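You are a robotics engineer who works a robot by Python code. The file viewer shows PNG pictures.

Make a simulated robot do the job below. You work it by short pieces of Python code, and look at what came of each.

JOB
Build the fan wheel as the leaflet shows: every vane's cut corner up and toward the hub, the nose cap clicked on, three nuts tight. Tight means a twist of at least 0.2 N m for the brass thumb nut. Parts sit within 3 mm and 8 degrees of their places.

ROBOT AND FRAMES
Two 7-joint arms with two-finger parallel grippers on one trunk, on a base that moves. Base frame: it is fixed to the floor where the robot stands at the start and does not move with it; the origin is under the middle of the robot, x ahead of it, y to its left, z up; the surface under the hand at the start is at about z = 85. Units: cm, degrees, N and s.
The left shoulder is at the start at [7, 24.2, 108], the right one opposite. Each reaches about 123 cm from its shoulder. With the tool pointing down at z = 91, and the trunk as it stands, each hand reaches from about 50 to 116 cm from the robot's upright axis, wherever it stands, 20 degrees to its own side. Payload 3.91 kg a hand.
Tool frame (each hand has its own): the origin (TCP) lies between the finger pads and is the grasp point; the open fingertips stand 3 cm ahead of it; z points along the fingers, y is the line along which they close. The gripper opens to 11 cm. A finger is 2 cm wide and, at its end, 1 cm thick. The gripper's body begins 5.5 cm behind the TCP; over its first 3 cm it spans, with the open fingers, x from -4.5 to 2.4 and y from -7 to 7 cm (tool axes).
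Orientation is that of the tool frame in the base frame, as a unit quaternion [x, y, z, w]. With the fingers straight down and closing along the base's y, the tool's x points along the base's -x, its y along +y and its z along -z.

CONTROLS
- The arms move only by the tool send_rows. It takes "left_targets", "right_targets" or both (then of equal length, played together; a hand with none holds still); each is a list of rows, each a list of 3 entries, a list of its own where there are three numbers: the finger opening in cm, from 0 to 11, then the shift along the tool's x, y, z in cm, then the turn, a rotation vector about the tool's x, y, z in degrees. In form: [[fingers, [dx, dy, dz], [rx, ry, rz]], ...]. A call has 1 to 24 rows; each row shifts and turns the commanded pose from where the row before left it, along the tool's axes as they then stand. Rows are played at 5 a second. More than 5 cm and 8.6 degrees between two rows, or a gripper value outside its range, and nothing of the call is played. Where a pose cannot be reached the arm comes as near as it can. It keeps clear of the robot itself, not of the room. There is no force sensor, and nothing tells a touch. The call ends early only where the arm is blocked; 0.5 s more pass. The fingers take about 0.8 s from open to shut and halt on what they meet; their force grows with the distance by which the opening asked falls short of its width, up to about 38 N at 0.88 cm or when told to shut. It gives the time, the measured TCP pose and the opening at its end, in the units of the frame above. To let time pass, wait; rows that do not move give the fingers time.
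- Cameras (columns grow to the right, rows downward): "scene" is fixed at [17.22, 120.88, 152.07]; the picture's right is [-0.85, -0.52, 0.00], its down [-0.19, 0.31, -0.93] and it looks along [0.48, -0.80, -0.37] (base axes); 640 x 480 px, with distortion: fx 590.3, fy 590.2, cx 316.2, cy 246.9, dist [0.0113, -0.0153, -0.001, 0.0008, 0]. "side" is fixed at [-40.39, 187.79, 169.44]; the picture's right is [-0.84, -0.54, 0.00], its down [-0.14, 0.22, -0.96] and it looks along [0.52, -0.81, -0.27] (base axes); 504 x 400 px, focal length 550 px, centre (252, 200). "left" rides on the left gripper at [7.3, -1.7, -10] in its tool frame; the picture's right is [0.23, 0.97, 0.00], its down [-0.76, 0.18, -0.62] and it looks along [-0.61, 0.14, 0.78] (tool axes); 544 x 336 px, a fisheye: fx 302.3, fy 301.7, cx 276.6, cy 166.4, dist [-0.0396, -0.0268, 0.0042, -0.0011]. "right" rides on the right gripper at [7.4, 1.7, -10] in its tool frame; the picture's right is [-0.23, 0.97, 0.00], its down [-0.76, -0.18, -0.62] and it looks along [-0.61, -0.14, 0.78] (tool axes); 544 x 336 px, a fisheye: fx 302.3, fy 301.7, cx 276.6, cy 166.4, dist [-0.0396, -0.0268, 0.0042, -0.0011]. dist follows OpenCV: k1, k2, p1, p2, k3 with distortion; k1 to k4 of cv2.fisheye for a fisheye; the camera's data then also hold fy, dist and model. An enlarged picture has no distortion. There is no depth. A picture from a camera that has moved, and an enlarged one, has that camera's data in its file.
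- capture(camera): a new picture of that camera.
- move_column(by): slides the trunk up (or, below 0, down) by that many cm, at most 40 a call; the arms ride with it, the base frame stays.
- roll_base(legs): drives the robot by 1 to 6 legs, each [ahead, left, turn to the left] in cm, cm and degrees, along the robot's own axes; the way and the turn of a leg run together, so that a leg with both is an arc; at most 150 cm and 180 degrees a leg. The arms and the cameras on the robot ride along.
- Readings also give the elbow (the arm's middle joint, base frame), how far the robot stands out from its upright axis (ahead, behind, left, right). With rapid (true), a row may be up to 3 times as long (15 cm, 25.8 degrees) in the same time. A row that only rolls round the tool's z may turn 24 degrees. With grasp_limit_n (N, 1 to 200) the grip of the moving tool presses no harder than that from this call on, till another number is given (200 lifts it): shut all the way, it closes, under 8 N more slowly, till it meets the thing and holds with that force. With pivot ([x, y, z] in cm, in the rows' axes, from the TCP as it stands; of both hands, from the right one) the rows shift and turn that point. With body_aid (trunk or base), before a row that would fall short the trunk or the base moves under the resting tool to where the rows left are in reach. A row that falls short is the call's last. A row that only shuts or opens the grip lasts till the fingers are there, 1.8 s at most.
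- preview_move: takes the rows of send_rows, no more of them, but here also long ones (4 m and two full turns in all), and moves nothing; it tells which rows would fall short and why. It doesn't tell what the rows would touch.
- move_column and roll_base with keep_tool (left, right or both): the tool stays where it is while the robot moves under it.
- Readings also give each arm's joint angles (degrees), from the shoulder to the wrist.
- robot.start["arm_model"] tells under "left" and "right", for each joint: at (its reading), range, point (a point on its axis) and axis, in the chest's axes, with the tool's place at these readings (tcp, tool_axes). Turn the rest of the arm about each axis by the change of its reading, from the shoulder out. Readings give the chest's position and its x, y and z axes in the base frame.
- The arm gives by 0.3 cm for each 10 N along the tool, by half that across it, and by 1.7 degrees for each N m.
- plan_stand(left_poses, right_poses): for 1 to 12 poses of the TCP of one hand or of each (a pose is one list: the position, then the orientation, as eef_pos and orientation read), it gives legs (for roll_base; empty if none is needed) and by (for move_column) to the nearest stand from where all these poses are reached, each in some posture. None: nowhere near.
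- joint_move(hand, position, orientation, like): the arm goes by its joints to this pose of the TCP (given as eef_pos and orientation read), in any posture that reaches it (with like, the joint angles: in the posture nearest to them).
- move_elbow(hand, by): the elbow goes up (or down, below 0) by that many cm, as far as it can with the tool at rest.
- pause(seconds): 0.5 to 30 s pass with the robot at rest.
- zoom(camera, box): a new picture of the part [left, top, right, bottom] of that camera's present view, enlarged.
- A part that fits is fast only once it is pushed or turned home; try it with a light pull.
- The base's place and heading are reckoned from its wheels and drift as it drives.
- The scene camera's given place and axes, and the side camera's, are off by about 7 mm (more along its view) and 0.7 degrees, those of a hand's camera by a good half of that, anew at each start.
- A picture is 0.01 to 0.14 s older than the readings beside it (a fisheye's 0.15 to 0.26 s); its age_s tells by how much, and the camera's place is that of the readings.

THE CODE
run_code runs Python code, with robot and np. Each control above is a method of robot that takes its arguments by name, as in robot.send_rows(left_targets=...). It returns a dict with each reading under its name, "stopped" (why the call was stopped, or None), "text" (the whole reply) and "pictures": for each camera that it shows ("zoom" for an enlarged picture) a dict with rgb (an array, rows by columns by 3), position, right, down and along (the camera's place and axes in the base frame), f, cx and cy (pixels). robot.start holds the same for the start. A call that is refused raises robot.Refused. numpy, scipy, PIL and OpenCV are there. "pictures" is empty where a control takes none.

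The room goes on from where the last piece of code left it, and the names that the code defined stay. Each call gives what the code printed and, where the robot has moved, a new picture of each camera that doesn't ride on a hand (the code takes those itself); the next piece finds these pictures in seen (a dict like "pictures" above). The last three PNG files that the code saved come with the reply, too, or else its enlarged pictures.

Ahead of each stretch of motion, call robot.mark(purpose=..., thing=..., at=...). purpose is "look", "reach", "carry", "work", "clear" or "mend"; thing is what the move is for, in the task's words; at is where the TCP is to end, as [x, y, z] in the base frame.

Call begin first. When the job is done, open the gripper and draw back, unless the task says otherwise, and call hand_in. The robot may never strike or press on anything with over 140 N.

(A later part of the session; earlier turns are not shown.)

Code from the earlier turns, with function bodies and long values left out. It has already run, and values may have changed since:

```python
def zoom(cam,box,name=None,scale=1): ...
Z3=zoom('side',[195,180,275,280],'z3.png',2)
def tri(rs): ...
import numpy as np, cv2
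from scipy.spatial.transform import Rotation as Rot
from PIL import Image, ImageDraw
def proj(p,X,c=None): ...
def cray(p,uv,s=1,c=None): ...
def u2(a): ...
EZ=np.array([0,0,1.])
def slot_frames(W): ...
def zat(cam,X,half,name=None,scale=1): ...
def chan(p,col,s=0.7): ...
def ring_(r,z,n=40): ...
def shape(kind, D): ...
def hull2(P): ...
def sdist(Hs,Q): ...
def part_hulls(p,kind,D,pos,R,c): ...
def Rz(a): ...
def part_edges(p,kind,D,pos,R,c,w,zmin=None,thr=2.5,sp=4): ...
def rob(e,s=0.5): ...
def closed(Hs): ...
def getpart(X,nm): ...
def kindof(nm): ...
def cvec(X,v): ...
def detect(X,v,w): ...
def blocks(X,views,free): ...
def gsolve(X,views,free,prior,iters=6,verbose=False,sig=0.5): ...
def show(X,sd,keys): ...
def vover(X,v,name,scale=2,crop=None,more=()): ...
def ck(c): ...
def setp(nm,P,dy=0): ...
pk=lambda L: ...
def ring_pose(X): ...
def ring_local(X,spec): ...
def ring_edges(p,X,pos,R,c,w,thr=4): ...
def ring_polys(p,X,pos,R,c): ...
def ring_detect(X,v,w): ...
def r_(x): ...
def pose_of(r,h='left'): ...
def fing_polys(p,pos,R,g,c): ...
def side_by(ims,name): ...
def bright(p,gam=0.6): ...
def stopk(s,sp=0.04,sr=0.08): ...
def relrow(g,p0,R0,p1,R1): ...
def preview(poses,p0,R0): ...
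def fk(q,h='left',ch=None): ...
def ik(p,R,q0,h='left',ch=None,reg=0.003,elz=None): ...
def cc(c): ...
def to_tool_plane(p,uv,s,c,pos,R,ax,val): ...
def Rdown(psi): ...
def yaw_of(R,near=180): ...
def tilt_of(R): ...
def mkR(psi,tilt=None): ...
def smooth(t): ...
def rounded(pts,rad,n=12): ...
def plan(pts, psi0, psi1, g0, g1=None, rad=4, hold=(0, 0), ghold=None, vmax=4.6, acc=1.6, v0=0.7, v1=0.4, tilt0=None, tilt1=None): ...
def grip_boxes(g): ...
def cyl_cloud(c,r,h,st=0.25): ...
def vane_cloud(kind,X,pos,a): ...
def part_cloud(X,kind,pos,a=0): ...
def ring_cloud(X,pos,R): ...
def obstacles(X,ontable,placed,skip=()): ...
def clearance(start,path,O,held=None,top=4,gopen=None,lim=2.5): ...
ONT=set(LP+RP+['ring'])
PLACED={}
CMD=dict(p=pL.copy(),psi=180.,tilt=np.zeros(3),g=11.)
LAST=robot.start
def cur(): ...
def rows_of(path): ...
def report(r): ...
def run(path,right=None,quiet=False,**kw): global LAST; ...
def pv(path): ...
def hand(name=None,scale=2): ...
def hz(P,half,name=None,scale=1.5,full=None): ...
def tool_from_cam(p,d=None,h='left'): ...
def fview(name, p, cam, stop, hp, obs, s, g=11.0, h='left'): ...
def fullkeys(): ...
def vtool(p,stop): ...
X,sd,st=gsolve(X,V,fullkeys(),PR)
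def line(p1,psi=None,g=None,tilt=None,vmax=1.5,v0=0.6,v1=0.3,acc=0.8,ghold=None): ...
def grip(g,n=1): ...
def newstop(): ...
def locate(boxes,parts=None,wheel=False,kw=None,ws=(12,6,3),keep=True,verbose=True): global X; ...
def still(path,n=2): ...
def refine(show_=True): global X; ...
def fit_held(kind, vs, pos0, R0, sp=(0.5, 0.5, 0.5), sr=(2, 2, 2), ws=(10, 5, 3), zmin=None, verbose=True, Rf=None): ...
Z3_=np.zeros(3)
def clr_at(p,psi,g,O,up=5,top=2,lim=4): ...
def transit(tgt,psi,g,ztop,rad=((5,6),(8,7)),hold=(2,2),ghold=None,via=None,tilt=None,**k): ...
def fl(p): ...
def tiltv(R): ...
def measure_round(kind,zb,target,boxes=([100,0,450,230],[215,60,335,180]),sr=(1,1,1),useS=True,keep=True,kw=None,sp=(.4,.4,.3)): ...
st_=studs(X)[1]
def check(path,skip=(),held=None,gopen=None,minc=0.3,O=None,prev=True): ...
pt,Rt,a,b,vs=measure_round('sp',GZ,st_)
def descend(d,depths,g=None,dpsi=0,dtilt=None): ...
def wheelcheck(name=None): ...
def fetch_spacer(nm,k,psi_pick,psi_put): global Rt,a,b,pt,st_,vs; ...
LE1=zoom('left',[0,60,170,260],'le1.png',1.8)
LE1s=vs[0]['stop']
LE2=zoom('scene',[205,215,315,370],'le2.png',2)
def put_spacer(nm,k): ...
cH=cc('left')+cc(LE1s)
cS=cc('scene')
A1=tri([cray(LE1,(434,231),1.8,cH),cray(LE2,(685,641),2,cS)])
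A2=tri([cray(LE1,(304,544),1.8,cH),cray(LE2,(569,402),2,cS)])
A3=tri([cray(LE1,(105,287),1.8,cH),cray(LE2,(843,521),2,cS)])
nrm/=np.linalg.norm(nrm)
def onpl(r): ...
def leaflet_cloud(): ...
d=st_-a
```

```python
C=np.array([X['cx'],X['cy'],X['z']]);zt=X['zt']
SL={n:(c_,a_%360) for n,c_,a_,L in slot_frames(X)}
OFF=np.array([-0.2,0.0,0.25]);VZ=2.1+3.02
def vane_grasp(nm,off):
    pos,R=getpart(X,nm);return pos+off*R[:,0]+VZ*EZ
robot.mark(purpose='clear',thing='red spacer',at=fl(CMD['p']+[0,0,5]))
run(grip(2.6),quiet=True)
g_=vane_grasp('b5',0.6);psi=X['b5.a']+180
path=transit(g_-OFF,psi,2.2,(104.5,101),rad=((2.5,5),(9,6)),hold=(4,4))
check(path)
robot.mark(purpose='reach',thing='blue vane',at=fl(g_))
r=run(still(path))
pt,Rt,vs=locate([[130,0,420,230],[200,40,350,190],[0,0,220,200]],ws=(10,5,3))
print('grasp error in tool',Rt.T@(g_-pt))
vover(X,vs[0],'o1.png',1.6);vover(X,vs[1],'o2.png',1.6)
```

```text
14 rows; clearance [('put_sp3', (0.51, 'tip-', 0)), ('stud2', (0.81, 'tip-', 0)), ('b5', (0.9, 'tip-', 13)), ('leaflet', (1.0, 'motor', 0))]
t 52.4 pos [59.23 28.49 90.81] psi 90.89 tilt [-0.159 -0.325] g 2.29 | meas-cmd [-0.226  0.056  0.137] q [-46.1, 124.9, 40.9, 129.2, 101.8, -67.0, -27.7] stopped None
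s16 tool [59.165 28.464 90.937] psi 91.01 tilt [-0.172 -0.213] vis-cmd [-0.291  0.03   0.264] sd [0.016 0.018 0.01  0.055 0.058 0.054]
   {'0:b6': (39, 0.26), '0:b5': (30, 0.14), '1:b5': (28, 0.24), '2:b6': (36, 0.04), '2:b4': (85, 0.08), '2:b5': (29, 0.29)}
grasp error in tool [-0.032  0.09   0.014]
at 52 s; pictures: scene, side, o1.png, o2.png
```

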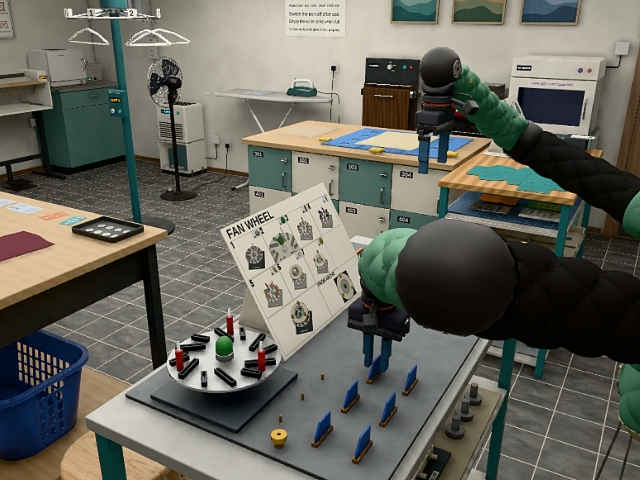

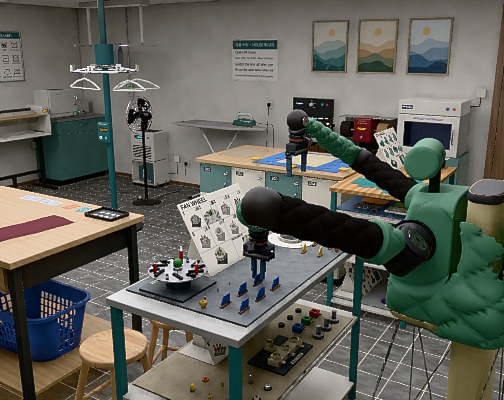

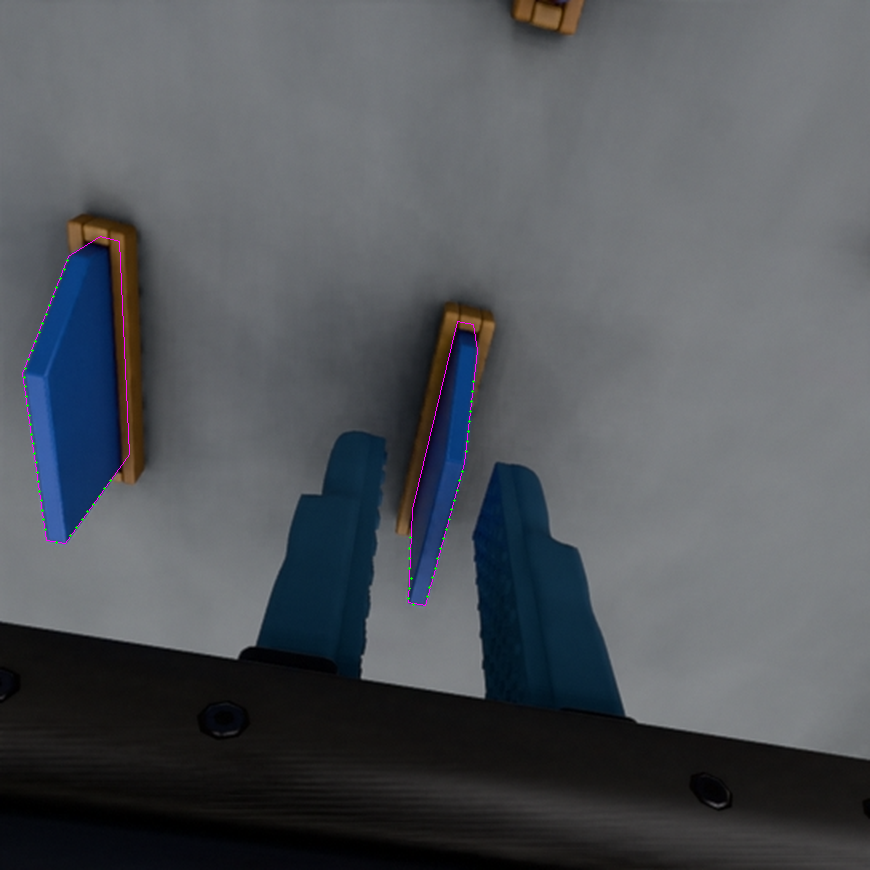

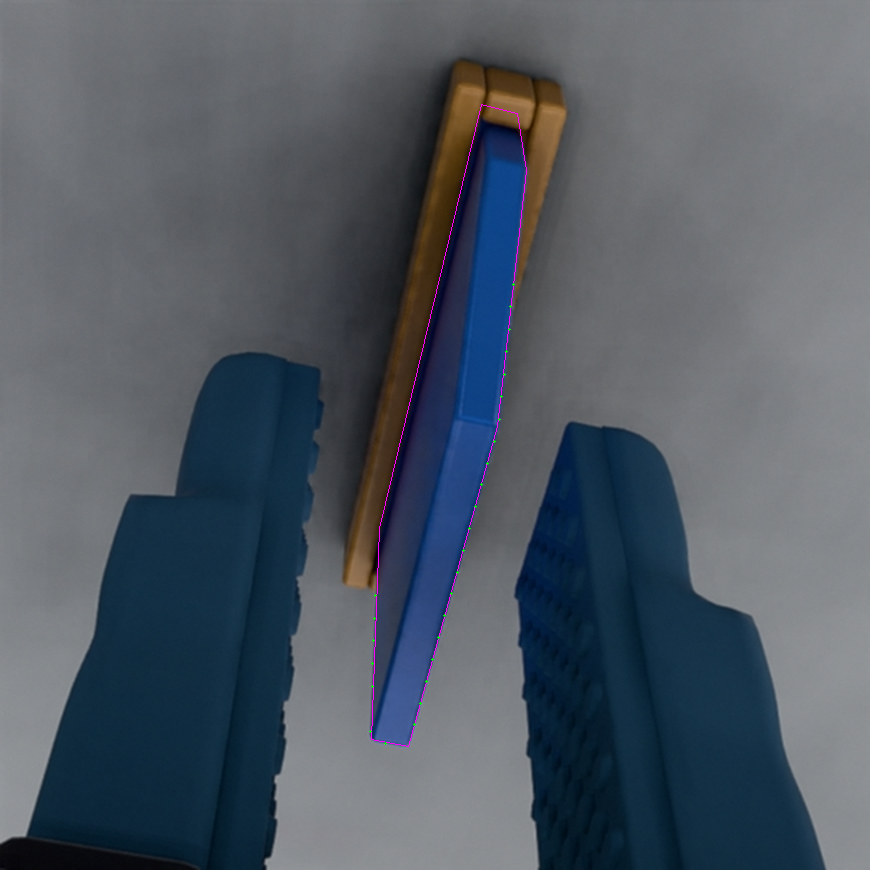

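```python
HELD={}
def close_on_vane(nm,g_,pt,Rt):
    e=Rt.T@(g_-pt);d=Rt@np.array([0,e[1],0])
    p0,a0,t0,g0=cur()
    r=run([(p0+d,a0,t0,1.0),(p0+d,a0,t0,0.),(p0+d,a0,t0,0.)])
    pos,R=getpart(X,nm);pt2=pt+d
    HELD.update(nm=nm,kind=kindof(nm),p=Rt.T@(pos-pt2),R=Rt.T@R);ONT.discard(nm)
    assert 0.15<r['left_grip_width']<0.55,r['left_grip_width']
def held_box():
    P=shape(HELD['kind'],X)[0]@HELD['R'].T+HELD['p'];return [[P[:,i].min(),P[:,i].max()] for i in range(3)]
def tool_for(pos,R): # tool pose that puts the held part at pos,R
    Rt=R@HELD['R'].T;return pos-Rt@HELD['p'],Rt
def carry_vane(slot,psi,ztop,rad=((7,8),(6,3)),via=None,hover=1.45,go=True,hold=(3,1.5)):
    c_,a_=SL[slot];p,R=tool_for(c_+hover*EZ,Rz(a_));psi=yaw_of(R,psi)
    path=transit(p-OFF,psi,0.,ztop,rad=rad,hold=hold,via=via,tilt=np.zeros(3))
    check(path,held=held_box(),gopen=0.4,minc=0.25)
    if go:
        robot.mark(purpose='carry',thing=('blue' if HELD['kind']=='b' else 'yellow')+' vane',at=fl(p-hover*EZ))
        run(still(path))
def measure_vane(slot,keep=True,boxes=([100,0,450,230],[200,30,360,190]),useS=('scene',),sr=(1.,1.,1.),sp=(.15,.15,.15)):
    pt,Rt,vs=locate(boxes,parts=[],wheel=True,kw=dict(hub=False,usestud=()),keep=keep)
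    a0=pt+Rt@HELD['p'];R0=Rt@HELD['R'];vv=[vs[1]]
    a1,b1,_=fit_held(HELD['kind'],vv,a0,R0,sr=sr,sp=sp,Rf=Rt)
    for c in useS: vv.append(dict(p=zat(c,a0+1.5*EZ,40 if c=='scene' else 25),cam=c))
    a,b,ims=fit_held(HELD['kind'],vv,a0,R0,sr=sr,sp=sp,Rf=Rt)
    c_,a_=SL[slot];Rs=Rz(a_)
    sl=np.array([[x*(X['l'+slot[0]]/2-.27),y*.25,1.] for x,y in((1,1),(1,-1),(-1,-1),(-1,1),(1,1))])@Rs.T+c_
    for im,v in zip(ims,vv): ImageDraw.Draw(im).line([tuple(q) for q in (proj(v['p'],sl,cvec(X,v))+.5)*1.3-.5],fill=(0,255,255))
    side_by(ims,'o2.png');vover(X,vs[0],'o1.png',1.5)
    for t,aa,bb in(('hand',a1,b1),('all ',a,b)): print(t,'vane in slot frame',Rs.T@(aa-c_),'rot',Rot.from_matrix(Rs.T@bb).as_rotvec(degrees=True))
    return pt,Rt,a,b
close_on_vane('b5',g_,pt,Rt);print(HELD)
OFF=np.array([-0.27,0.0,0.25])
carry_vane('L4',102,(101.5,102.5))
pt,Rt,a,b=measure_vane('L4')
```

```text
t 53.4 pos [59.3  28.43 90.98] psi 90.97 tilt [-0.406  0.078] g 0.25 | meas-cmd [-0.246 -0.006  0.307] q [-46.2, 125.0, 41.0, 129.0, 102.2, -67.1, -27.9] stopped None
{'nm': 'b5', 'kind': 'b', 'p': array([ 0.584, -0.019,  5.132]), 'R': array([[-1.   ,  0.001, -0.003],
       [ 0.001,  1.   ,  0.004],
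       [ 0.003,  0.004, -1.   ]])}
11 rows; clearance [('slotL4', (0.54, 'held', 10)), ('plate', (1.44, 'held', 10)), ('slotS3', (1.79, 'held', 10))]
t 56.1 pos [79.43 39.74 99.26] psi 101.77 tilt [ 0.178 -0.145] g 0.25 | meas-cmd [-0.273 -0.108  0.175] q [-48.6, 129.8, 43.7, 98.3, 113.2, -75.0, -43.6] stopped None
s17 tool [79.465 39.771 99.276] psi 101.86 tilt [ 0.084 -0.212] vis-cmd [-0.238 -0.078  0.191] sd [0.02  0.021 0.01  0.063 0.056 0.035]
   {'0:wheel': (167, 0.18), '1:wheel': (75, 0.37)}
b at [79.365 40.311 94.141] x [-0.038  0.013  0.002 -0.102 -0.675  0.28 ] sd [0.036 0.013 0.126 0.134 0.772 0.113] [(78, 0.15)]
b at [79.372 40.261 94.18 ] x [-0.089  0.008 -0.037  0.046 -0.172  0.306] sd [0.015 0.004 0.009 0.084 0.314 0.108] [(72, 0.32), (56, 0.16)]
hand vane in slot frame [0.102 0.031 1.391] rot [ 0.115 -0.459 -0.483]
all  vane in slot frame [0.152 0.027 1.43 ] rot [-0.031  0.044 -0.508]
at 56 s; pictures: scene, side, o2.png, o1.png
```

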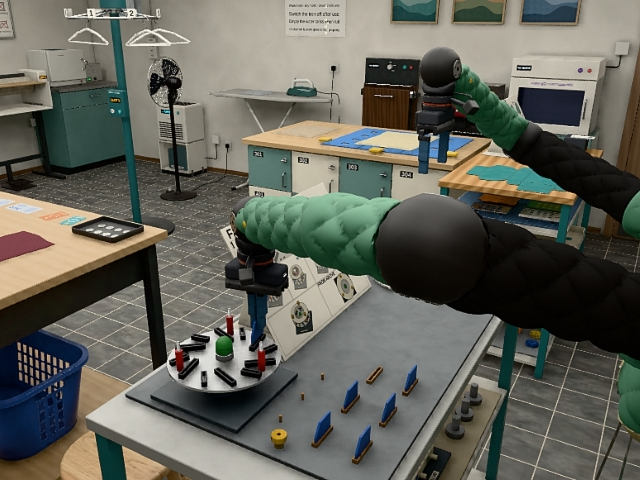

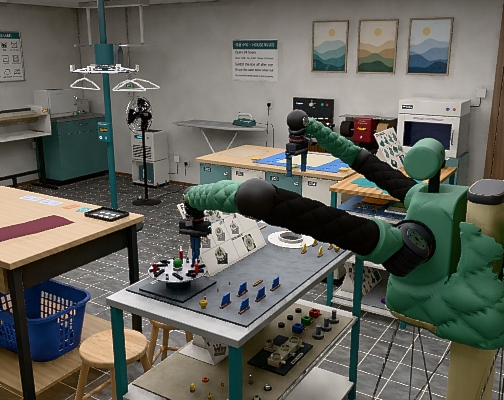

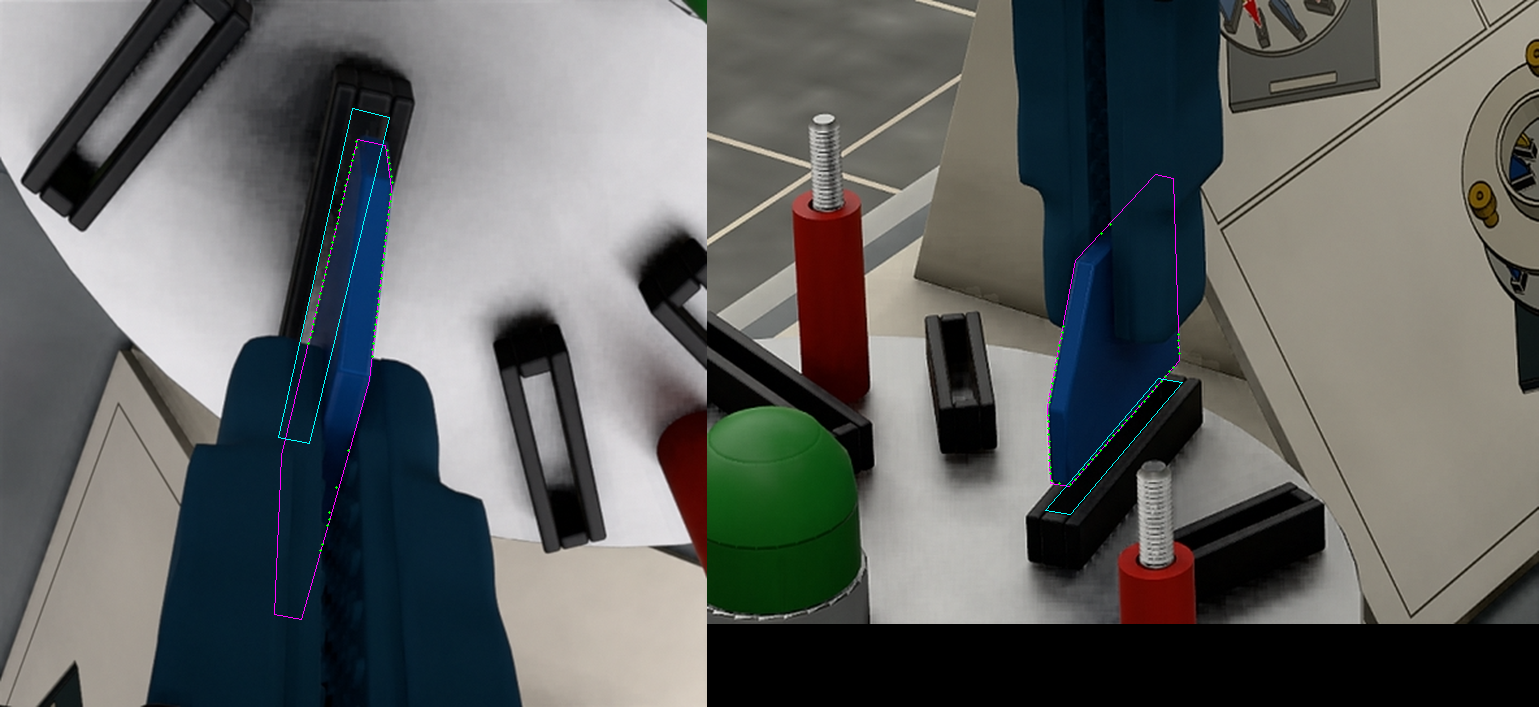

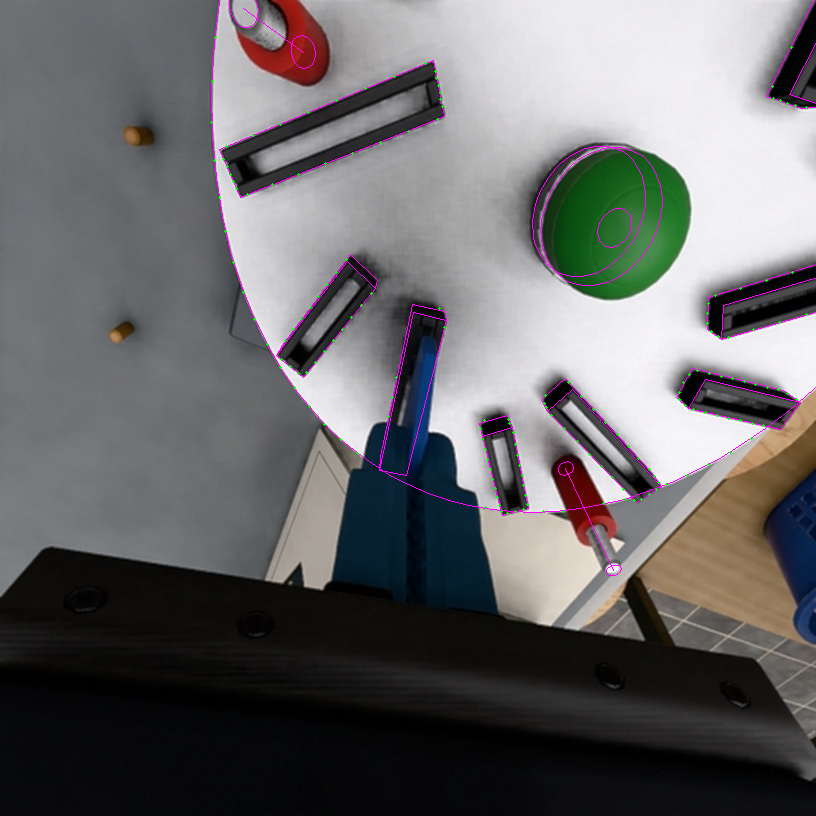

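```python
def align_delta(slot,pt,Rt,a,b,usetilt=True):
    c_,a_=SL[slot];Rs=Rz(a_);dR=Rs@b.T
    rv=Rot.from_matrix(dR).as_rotvec(degrees=True)
    if not usetilt or np.hypot(rv[0],rv[1])<0.5: rv[:2]=0
    dR=Rot.from_rotvec(rv,degrees=True).as_matrix()
    tgt=np.array([c_[0],c_[1],a[2]]);p2=tgt+dR@(pt-a)
    HELD.update(p=Rt.T@(a-pt),R=Rt.T@b)
    return p2-pt,rv,a[2]-c_[2]
def down_rows(d,rv,depths):
    p0,a0,t0,g0=cur();return [(p0+d-z*EZ,a0+rv[2],t0+np.r_[rv[:2],0],g0) for z in depths]
d,rv,h=align_delta('L4',pt,Rt,a,b);print(d,rv,h)
r=run(still(down_rows(d,rv,[0.05,0.2,0.4,0.62,h-0.6])))
pt,Rt,a,b=measure_vane('L4',keep=False,sp=(.05,.05,.05),sr=(.3,.3,.3))
```

```text
[-0.054  0.144  0.   ] [0.    0.    0.508] 1.4298681982481867
t 57.6 pos [79.43 39.81 98.56] psi 102.50 tilt [-0.072 -0.089] g 0.25 | meas-cmd [-0.219 -0.183  0.305] q [-49.1, 129.6, 43.4, 98.3, 113.1, -74.5, -43.1] stopped None
s18 tool [79.445 39.922 98.531] psi 102.57 tilt [-0.095 -0.046] vis-cmd [-0.204 -0.071  0.276] sd [0.019 0.02  0.009 0.063 0.056 0.034]
   {'0:wheel': (157, 0.17), '1:wheel': (79, 0.35)}
b at [79.345 40.402 93.43 ] x [ 0.004  0.015  0.005 -0.322  0.006  0.23 ] sd [0.016 0.006 0.047 0.086 0.293 0.116] [(69, 0.18)]
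b at [79.32  40.452 93.603] x [ 0.058  0.002 -0.168 -0.478  0.023  0.139] sd [0.009 0.005 0.011 0.078 0.23  0.103] [(70, 0.28), (48, 0.27)]
hand vane in slot frame [0.009 0.03  0.679] rot [ 0.091 -0.091 -0.024]
all  vane in slot frame [-0.045  0.016  0.852] rot [ 0.247 -0.073  0.068]
at 58 s; pictures: scene, side, o2.png, o1.png
```

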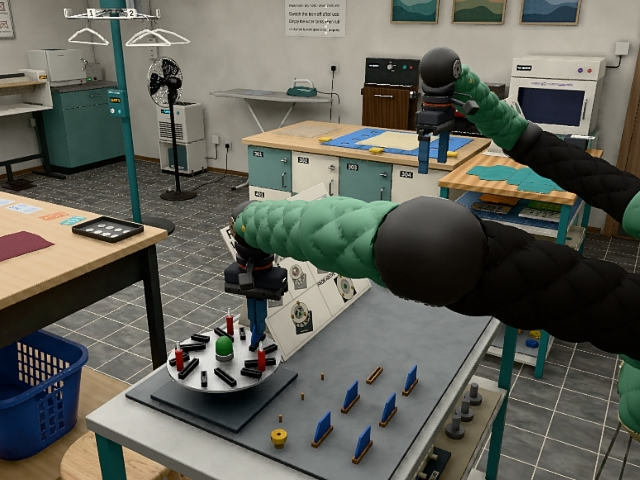

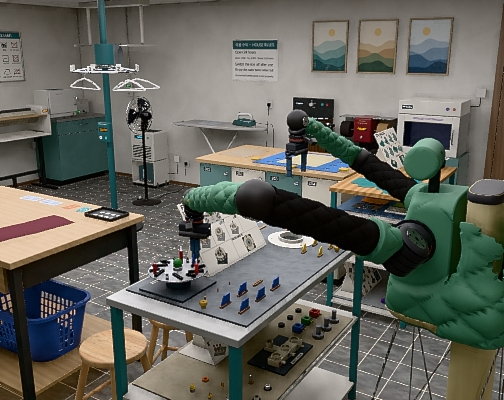

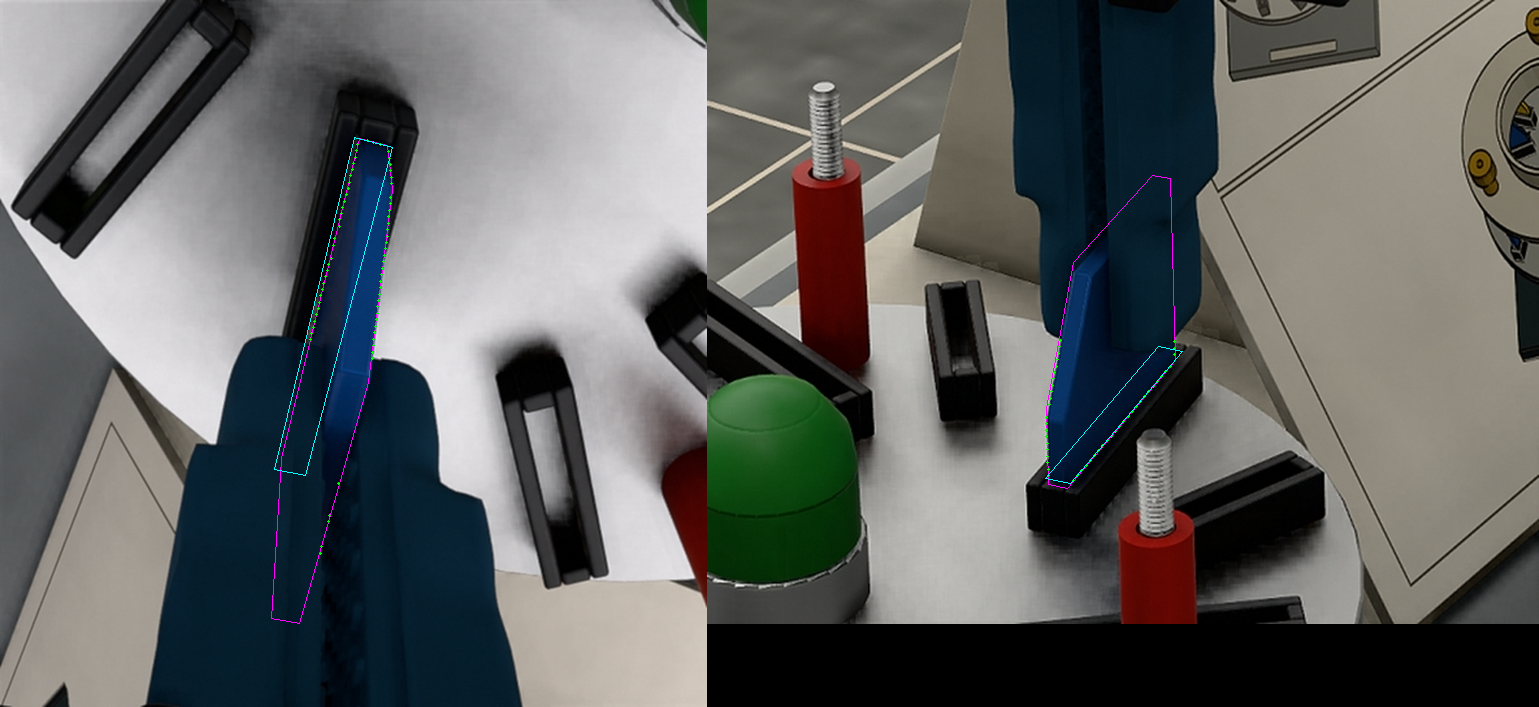

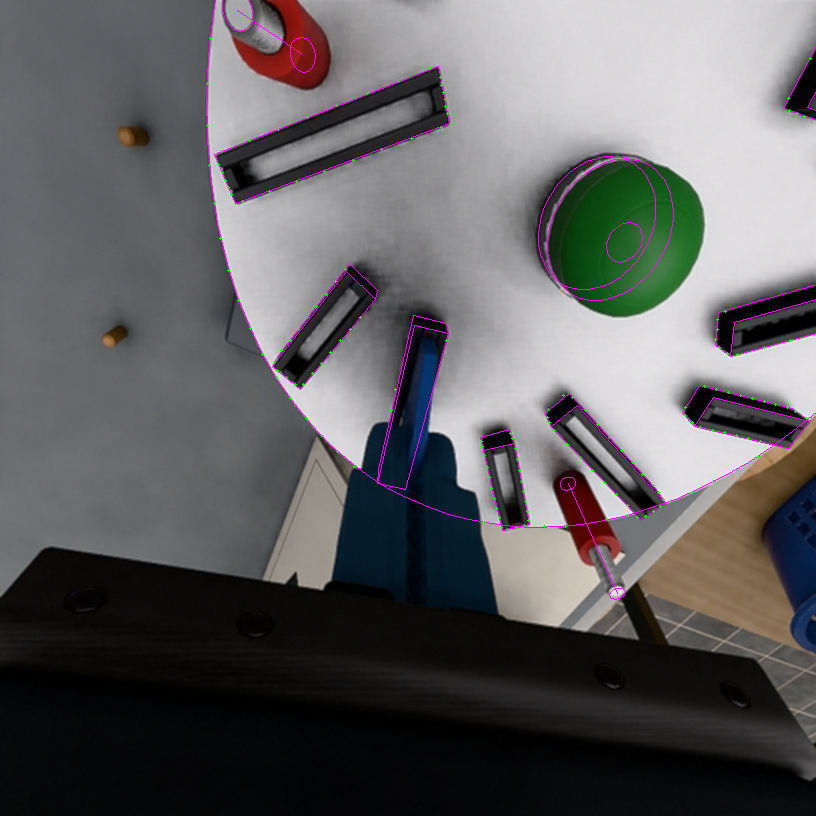

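```python
HELD.update(p=np.array([0.584-0.089,-0.011,5.095]))
r=run(still(down_rows(Z3_,Z3_,[0.3,0.6,0.85,1.0])))
def seated(slot):
    pt,Rt,vs=locate([[100,0,450,230]],parts=[],wheel=True,kw=dict(hub=False,usestud=()),keep=False)
    c_,a_=SL[slot];e=Rz(a_).T@(pt+Rt@HELD['p']-c_);print('vane by the hand, in slot frame',e)
    zat('scene',c_+2*EZ,45,'w.png',1.3)
    return e
seated('L4')
```

```text
t 58.9 pos [79.44 39.84 97.83] psi 102.50 tilt [-0.072 -0.089] g 0.25 | meas-cmd [-0.209 -0.153  0.575] q [-49.6, 129.7, 43.2, 98.3, 112.9, -73.9, -43.1] stopped None
s19 tool [79.453 39.925 97.907] psi 102.57 tilt [-0.088 -0.029] vis-cmd [-0.197 -0.068  0.652] sd [0.021 0.022 0.014 0.071 0.062 0.043]
   {'0:wheel': (152, 0.18)}
vane by the hand, in slot frame [0.011 0.021 0.06 ]
at 59 s; pictures: scene, side, w.png
```

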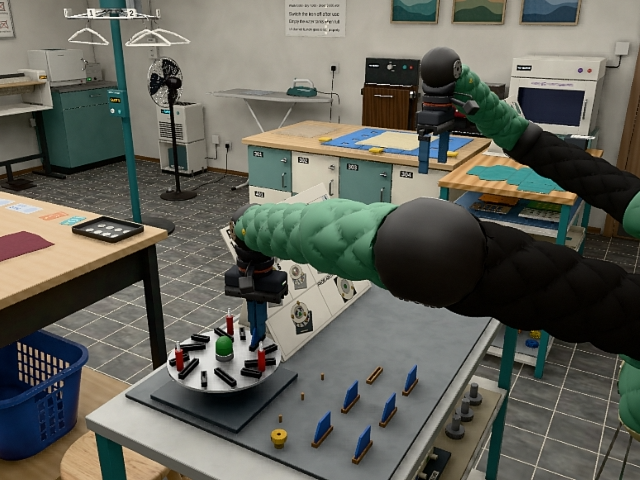

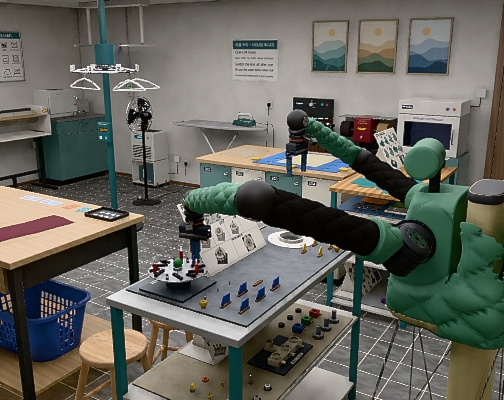

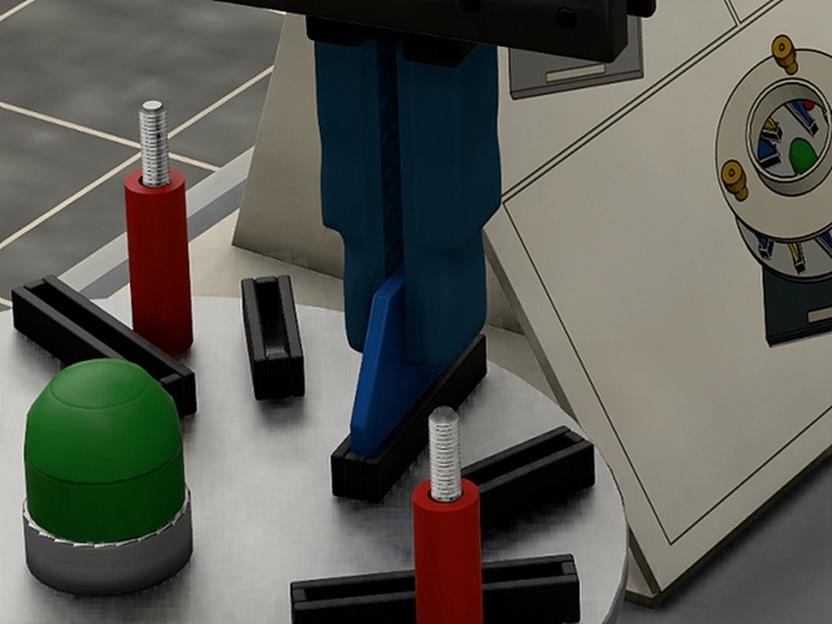

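```python
def release_and_fetch(slot,nm,off,psi,ztop,gopen=1.6,rad=((2.5,5),(9,6)),hold=(4,4),minc=0.2,via=None,boxes=None,go=True):
    global pt,Rt
    col='blue' if kindof(nm)=='b' else 'yellow'
    if slot:
        robot.mark(purpose='clear',thing=('blue' if HELD['kind']=='b' else 'yellow')+' vane',at=fl(CMD['p']+[0,0,5]))
        p0,a0,t0,g0=cur();run([(p0+0.25*EZ,a0,t0,0.),(p0+0.25*EZ,a0,t0,gopen)],quiet=True);PLACED[HELD['nm']]=SL[slot]
    g_=vane_grasp(nm,off);psi=psi+((X[nm+'.a']-psi+90)%180-90)
    path=transit(g_-OFFP,psi,2.2,ztop,rad=rad,hold=hold,tilt=Z3_,via=via,ghold=(6,4))
    check(path,minc=minc)
    robot.mark(purpose='reach',thing=col+' vane',at=fl(g_))
    run(still(path))
    pt,Rt,vs=locate(boxes or [[130,0,420,230],[200,40,350,190],[0,0,220,200],[324,0,544,200]],ws=(10,5,3),keep=False)
    e=Rt.T@(g_-pt);print('grasp error in tool',e);vover(X,vs[1],'o0.png',1.2)
    assert np.abs(e).max()<0.35
    close_on_vane(nm,g_,pt,Rt)
OFFP=np.array([-0.28,0.03,0.26]);OFF=np.array([-0.23,-0.05,0.25])
release_and_fetch('L4','b3',2.1,91,(103,100))
carry_vane('L3',42,(103,104.5),rad=((8,7),(5,4)))
pt,Rt,a,b=measure_vane('L3')
```

```text
12 rows; clearance [('put_b5', (0.59, 'tip-', 0)), ('b3', (0.85, 'tip-', 10)), ('slotL4', (1.46, 'tip+', 0)), ('slotS4', (1.73, 'tip+', 0))]
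t 62.6 pos [59.21 37.23 91.01] psi 91.30 tilt [-0.322 -0.166] g 2.15 | meas-cmd [-0.174 -0.165  0.347] q [-42.7, 114.3, 37.8, 127.2, 99.6, -73.2, -37.1] stopped None
s20 tool [59.255 37.5   90.989] psi 91.25 tilt [-0.186 -0.023] vis-cmd [-0.129  0.105  0.327] sd [0.016 0.011 0.011 0.049 0.053 0.044]
   {'0:b4': (35, 0.14), '0:b3': (29, 0.1), '1:b3': (22, 0.34), '2:b4': (38, 0.09), '2:b2': (63, 0.06), '2:b3': (29, 0.23), '3:b3': (28, 0.18), '3:b1': (67, 0.04)}
grasp error in tool [-0.072 -0.153  0.067]
t 63.5 pos [59.11 37.35 90.93] psi 91.30 tilt [-0.404 -0.086] g 0.29 | meas-cmd [-0.121 -0.042  0.267] q [-42.6, 114.2, 37.7, 127.3, 99.6, -73.2, -37.1] stopped None
11 rows; clearance [('stud1', (0.22, 'held', 7)), ('put_sp2', (0.44, 'tip-', 10)), ('slotL3', (0.55, 'held', 10)), ('plate', (1.45, 'held', 10))]
Traceback (most recent call last):
  File "code47", line 19, in <module>
    carry_vane('L3',42,(103,104.5),rad=((8,7),(5,4)))
    ~~~~~~~~~~^^^^^^^^^^^^^^^^^^^^^^^^^^^^^^^^^^^^^^^
  File "code44", line 17, in carry_vane
    check(path,held=held_box(),gopen=0.4,minc=0.25)
    ~~~~~^^^^^^^^^^^^^^^^^^^^^^^^^^^^^^^^^^^^^^^^^^
  File "code36", line 5, in check
    assert not c or c[0][1][0]>=minc,'too close'
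           ^^^^^^^^^^^^^^^^^^^^^^^^^
AssertionError: too close
at 64 s; pictures: scene, side, o0.png
```

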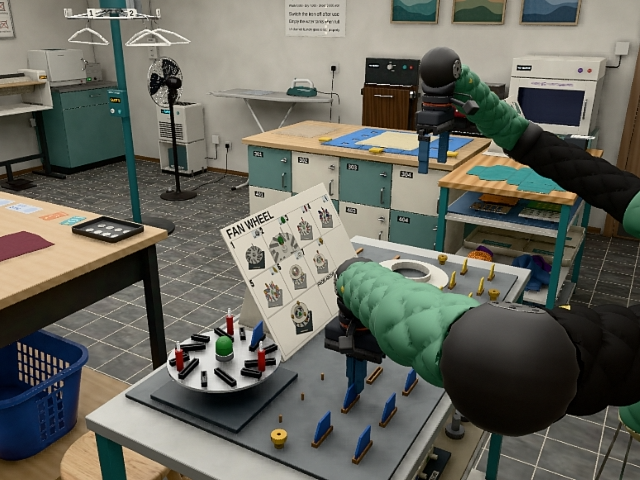

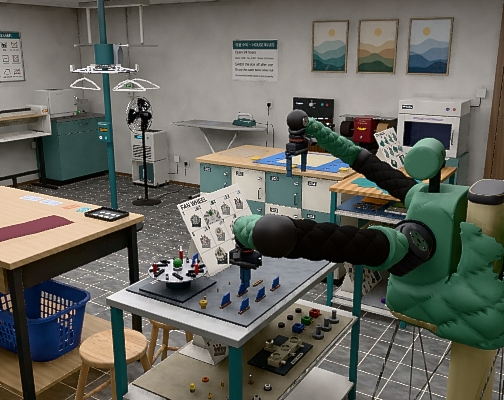

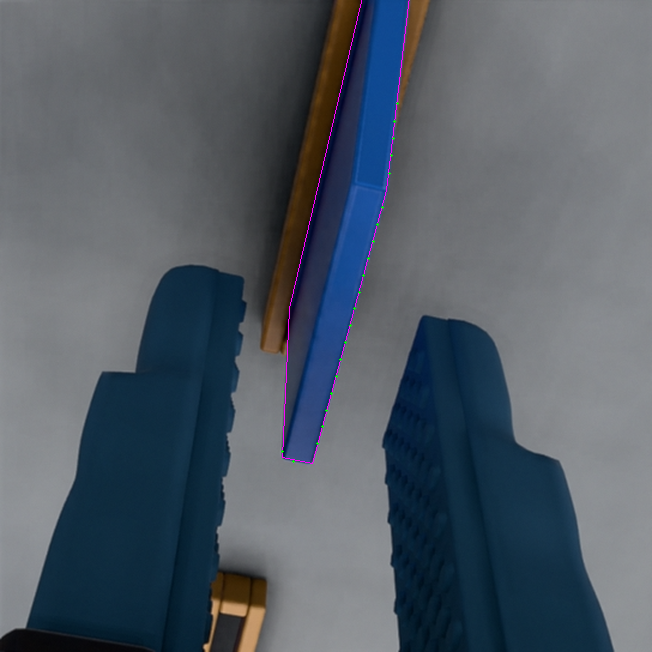

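```python
print(LAST['left_elbow'])
BX2=([100,0,450,230],[205,15,365,175])
carry_vane('L3',42,(103,104),rad=((8,6),(3,3)),via=None,hold=(3,7),go=False) if False else None
def try_carry(slot,psi,**k):
    try: carry_vane(slot,psi,go=False,**k);return True
    except AssertionError as e: print('no',e);return False
k=dict(ztop=(103,104.5),rad=((8,6),(3,3)),hold=(3,7))
if try_carry('L3',42,**k):
    carry_vane('L3',42,**k)
    pt,Rt,a,b=measure_vane('L3',boxes=BX2)
```

```text
[25.47, 72.64, 123.85]
12 rows; clearance [('put_sp2', (0.44, 'tip-', 11)), ('slotL3', (0.55, 'held', 11)), ('stud1', (0.59, 'fing-', 11)), ('plate', (1.45, 'held', 11))]
12 rows; clearance [('put_sp2', (0.44, 'tip-', 11)), ('slotL3', (0.55, 'held', 11)), ('stud1', (0.59, 'fing-', 11)), ('plate', (1.45, 'held', 11))]
t 66.4 pos [72.95 44.65 99.22] psi 41.94 tilt [0.107 0.041] g 0.29 | meas-cmd [-0.317 -0.084  0.083] q [-45.8, 119.4, 45.2, 105.6, 107.9, -80.2, -102.7] stopped None
s21 tool [73.032 44.802 99.341] psi 42.06 tilt [-0.085 -0.006] vis-cmd [-0.235  0.068  0.204] sd [0.021 0.021 0.01  0.067 0.059 0.039]
   {'0:wheel': (152, 0.13), '1:wheel': (80, 0.27)}
b at [74.626 46.226 94.17 ] x [ 0.097 -0.001 -0.011  0.128  0.441 -0.026] sd [0.024 0.012 0.127 0.122 0.509 0.091] [(102, 0.11)]
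b at [74.591 46.194 94.173] x [ 0.05  -0.    -0.014  0.123  0.016  0.092] sd [0.007 0.003 0.005 0.054 0.16  0.095] [(100, 0.16), (77, 0.29)]
hand vane in slot frame [-0.185 -0.079  1.419] rot [-0.081  0.575 -0.211]
all  vane in slot frame [-0.138 -0.079  1.422] rot [-0.075  0.15  -0.329]
at 66 s; pictures: scene, side, o2.png, o1.png
```

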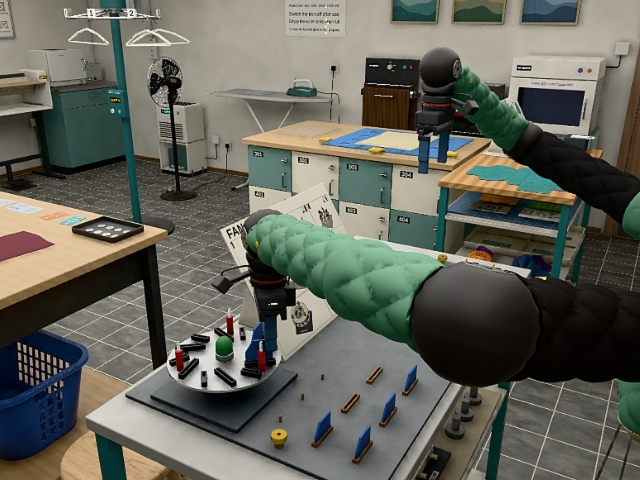

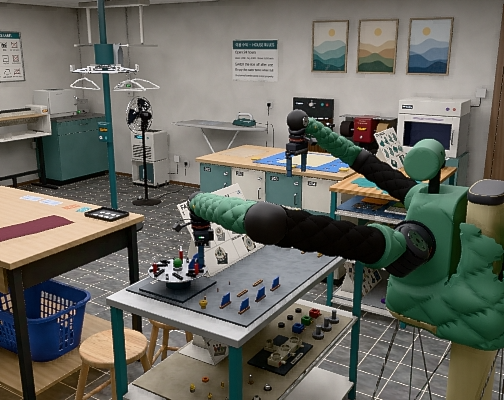

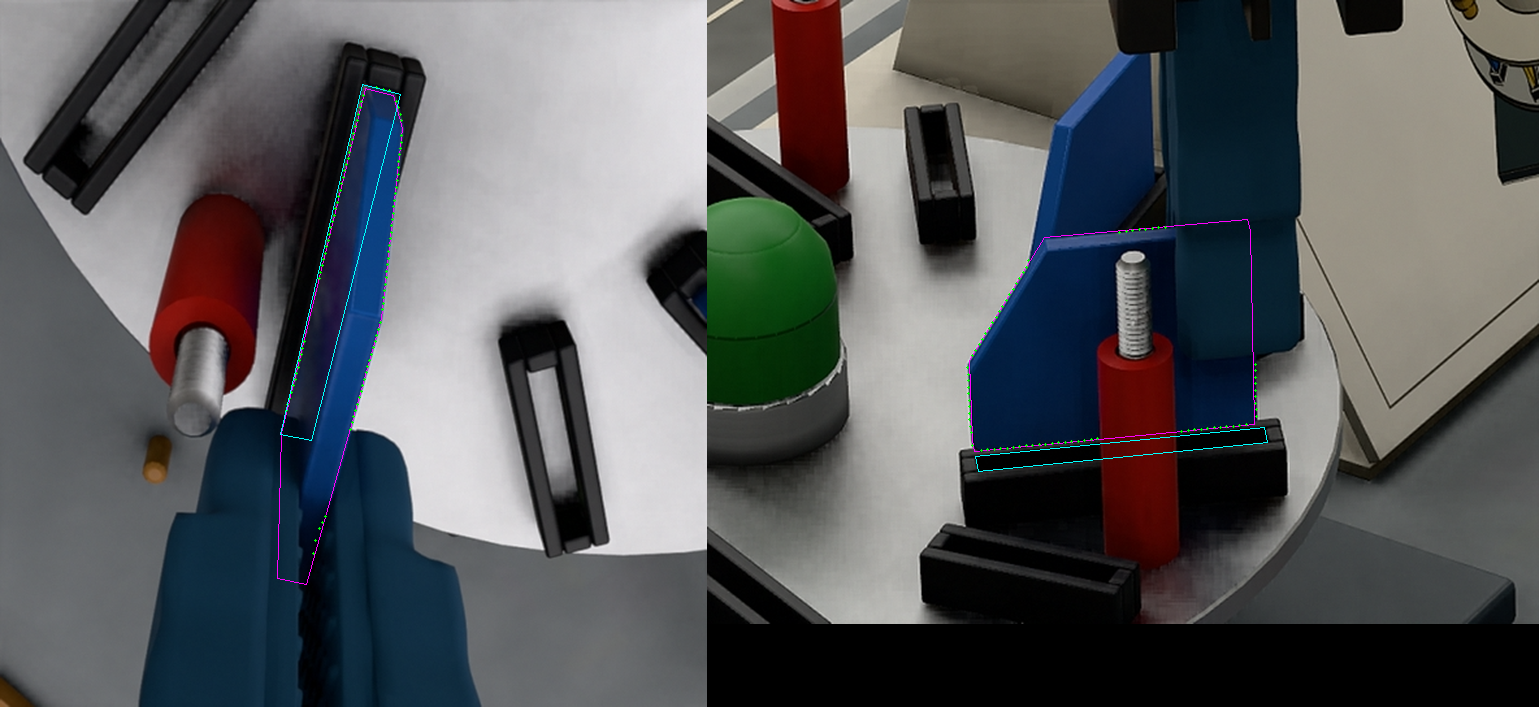

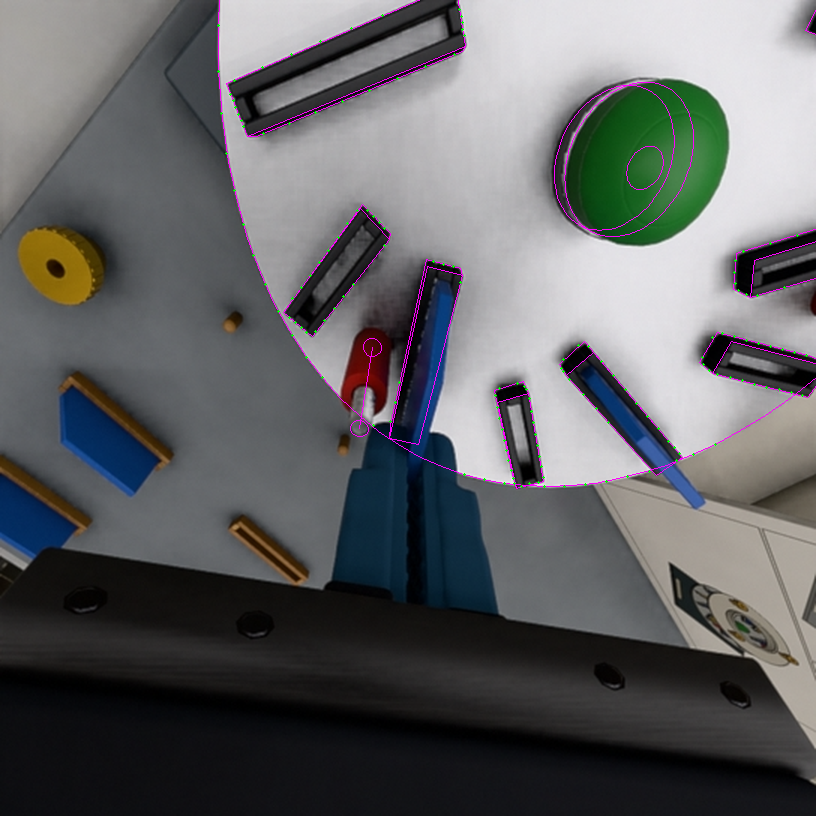

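```python
def insert(slot,extra=0.25):
    d,rv,h=align_delta(slot,pt,Rt,a,b)
    r=run(still(down_rows(d,rv,[0.05,0.2,0.42,0.7,1.05,h,h+extra])))
    e=seated(slot);return e
insert('L3')
```

```text
t 68.3 pos [72.94 44.53 97.95] psi 42.56 tilt [0.13  0.297] g 0.29 | meas-cmd [-0.286 -0.044  0.486] q [-46.7, 119.8, 44.6, 105.7, 107.6, -79.1, -101.9] stopped None
s22 tool [73.021 44.558 97.886] psi 42.56 tilt [0.109 0.327] vis-cmd [-0.204 -0.016  0.421] sd [0.022 0.022 0.014 0.072 0.063 0.045]
   {'0:wheel': (140, 0.13)}
vane by the hand, in slot frame [ 0.044  0.043 -0.037]
at 68 s; pictures: scene, side, w.png
```

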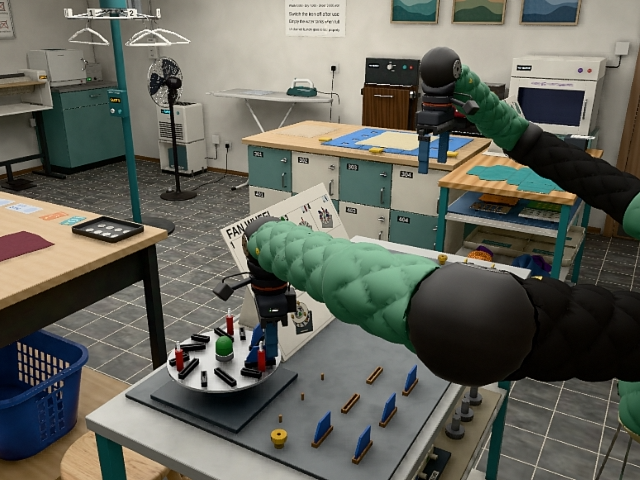

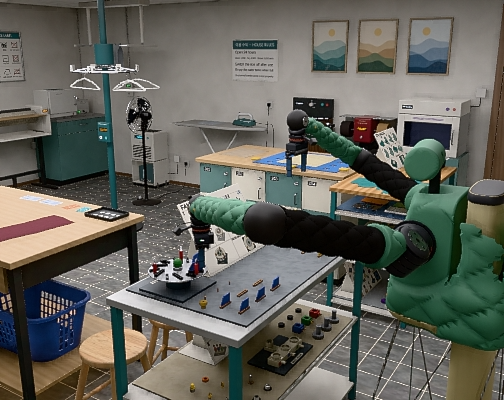

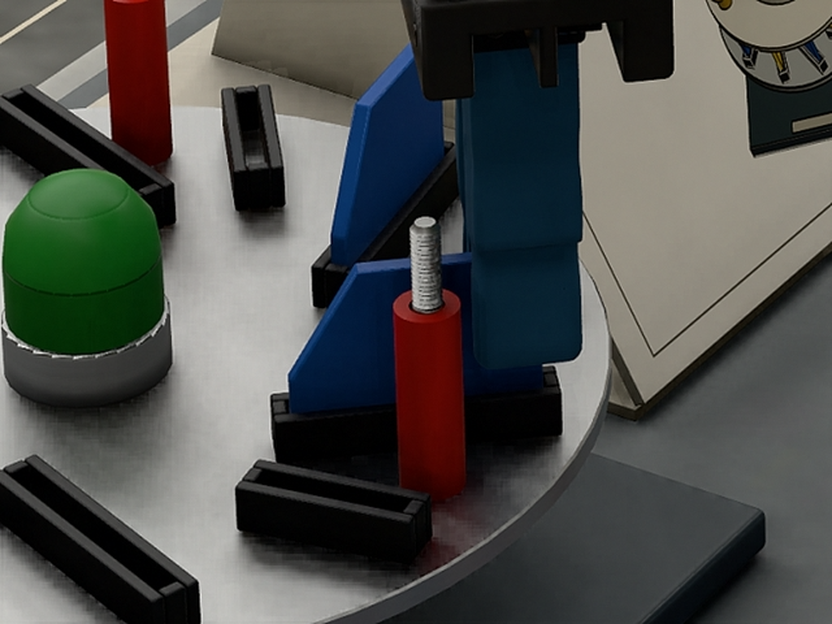

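```python
OFFP=np.array([-0.18,0.07,0.3])
release_and_fetch('L3','b6',2.1,91,(103.5,99),gopen=1.3,rad=((2.5,5),(9,5)))
print(LAST['left_elbow'])
OFF=np.array([-0.3,0.0,0.22])
def carry_path(slot,psi,pts,rad,hold,hover=1.45):
    c_,a_=SL[slot];p,R=tool_for(c_+hover*EZ,Rz(a_));psi=yaw_of(R,psi);p0,a0,t0,g0=cur();T=p-OFF
    return plan([p0]+[f(p0,T) for f in pts]+[T],a0,psi,0.,rad=rad,hold=hold,tilt0=t0,tilt1=Z3_),p-hover*EZ
A_=lambda z:(lambda p0,T:np.array([p0[0],p0[1],z]))
B_=lambda dx,dy,z:(lambda p0,T:np.array([T[0]+dx,T[1]+dy,z]))
path,at=carry_path('L5',162,[A_(104),B_(-2.5,4,106.5),B_(0,0,101)],[(9,10),(8,3),(2,1.2)],(3,6))
check(path,held=held_box(),gopen=0.4,minc=0.25)
O=obstacles(X,ONT,PLACED);sh=lambda w:(w[0]+OFF,)+tuple(w[1:])
print(clearance(sh(cur()),[sh(w) for w in path[:-3]],O,held=held_box(),gopen=.4))
```

```text
13 rows; clearance [('put_b3', (0.36, 'tip-', 0)), ('put_sp2', (0.48, 'tip-', 0)), ('stud1', (0.69, 'fing-', 0)), ('b6', (0.85, 'tip+', 12))]
t 72.4 pos [51.78 26.68 90.92] psi 90.81 tilt [-0.082  0.08 ] g 2.19 | meas-cmd [-0.194 -0.045  0.297] q [-42.5, 123.4, 39.2, 138.2, 100.4, -66.9, -20.8] stopped None
s23 tool [51.846 26.802 90.964] psi 90.97 tilt [-0.069  0.158] vis-cmd [-0.128  0.077  0.342] sd [0.019 0.031 0.026 0.077 0.063 0.049]
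   {'0:b6': (25, 0.14), '1:b6': (22, 0.25), '2:b6': (28, 0.26), '3:b6': (28, 0.17), '3:b4': (68, 0.04)}
grasp error in tool [-0.006 -0.052  0.042]
t 73.6 pos [51.67 26.79 90.84] psi 90.97 tilt [ 0.163 -0.161] g 0.28 | meas-cmd [-0.252  0.066  0.217] q [-42.3, 123.4, 39.1, 138.6, 100.0, -66.9, -20.3] stopped None
[30.4, 68.06, 129.31]
17 rows; clearance [('leaflet', (0.37, 'body', 16)), ('put_sp3', (0.4, 'tip-', 16)), ('slotL5', (0.54, 'held', 16)), ('stud2', (0.64, 'fing-', 16))]
[('put_cap', (2.48, 'held', 13))]
at 74 s; pictures: scene, side, o0.png
```

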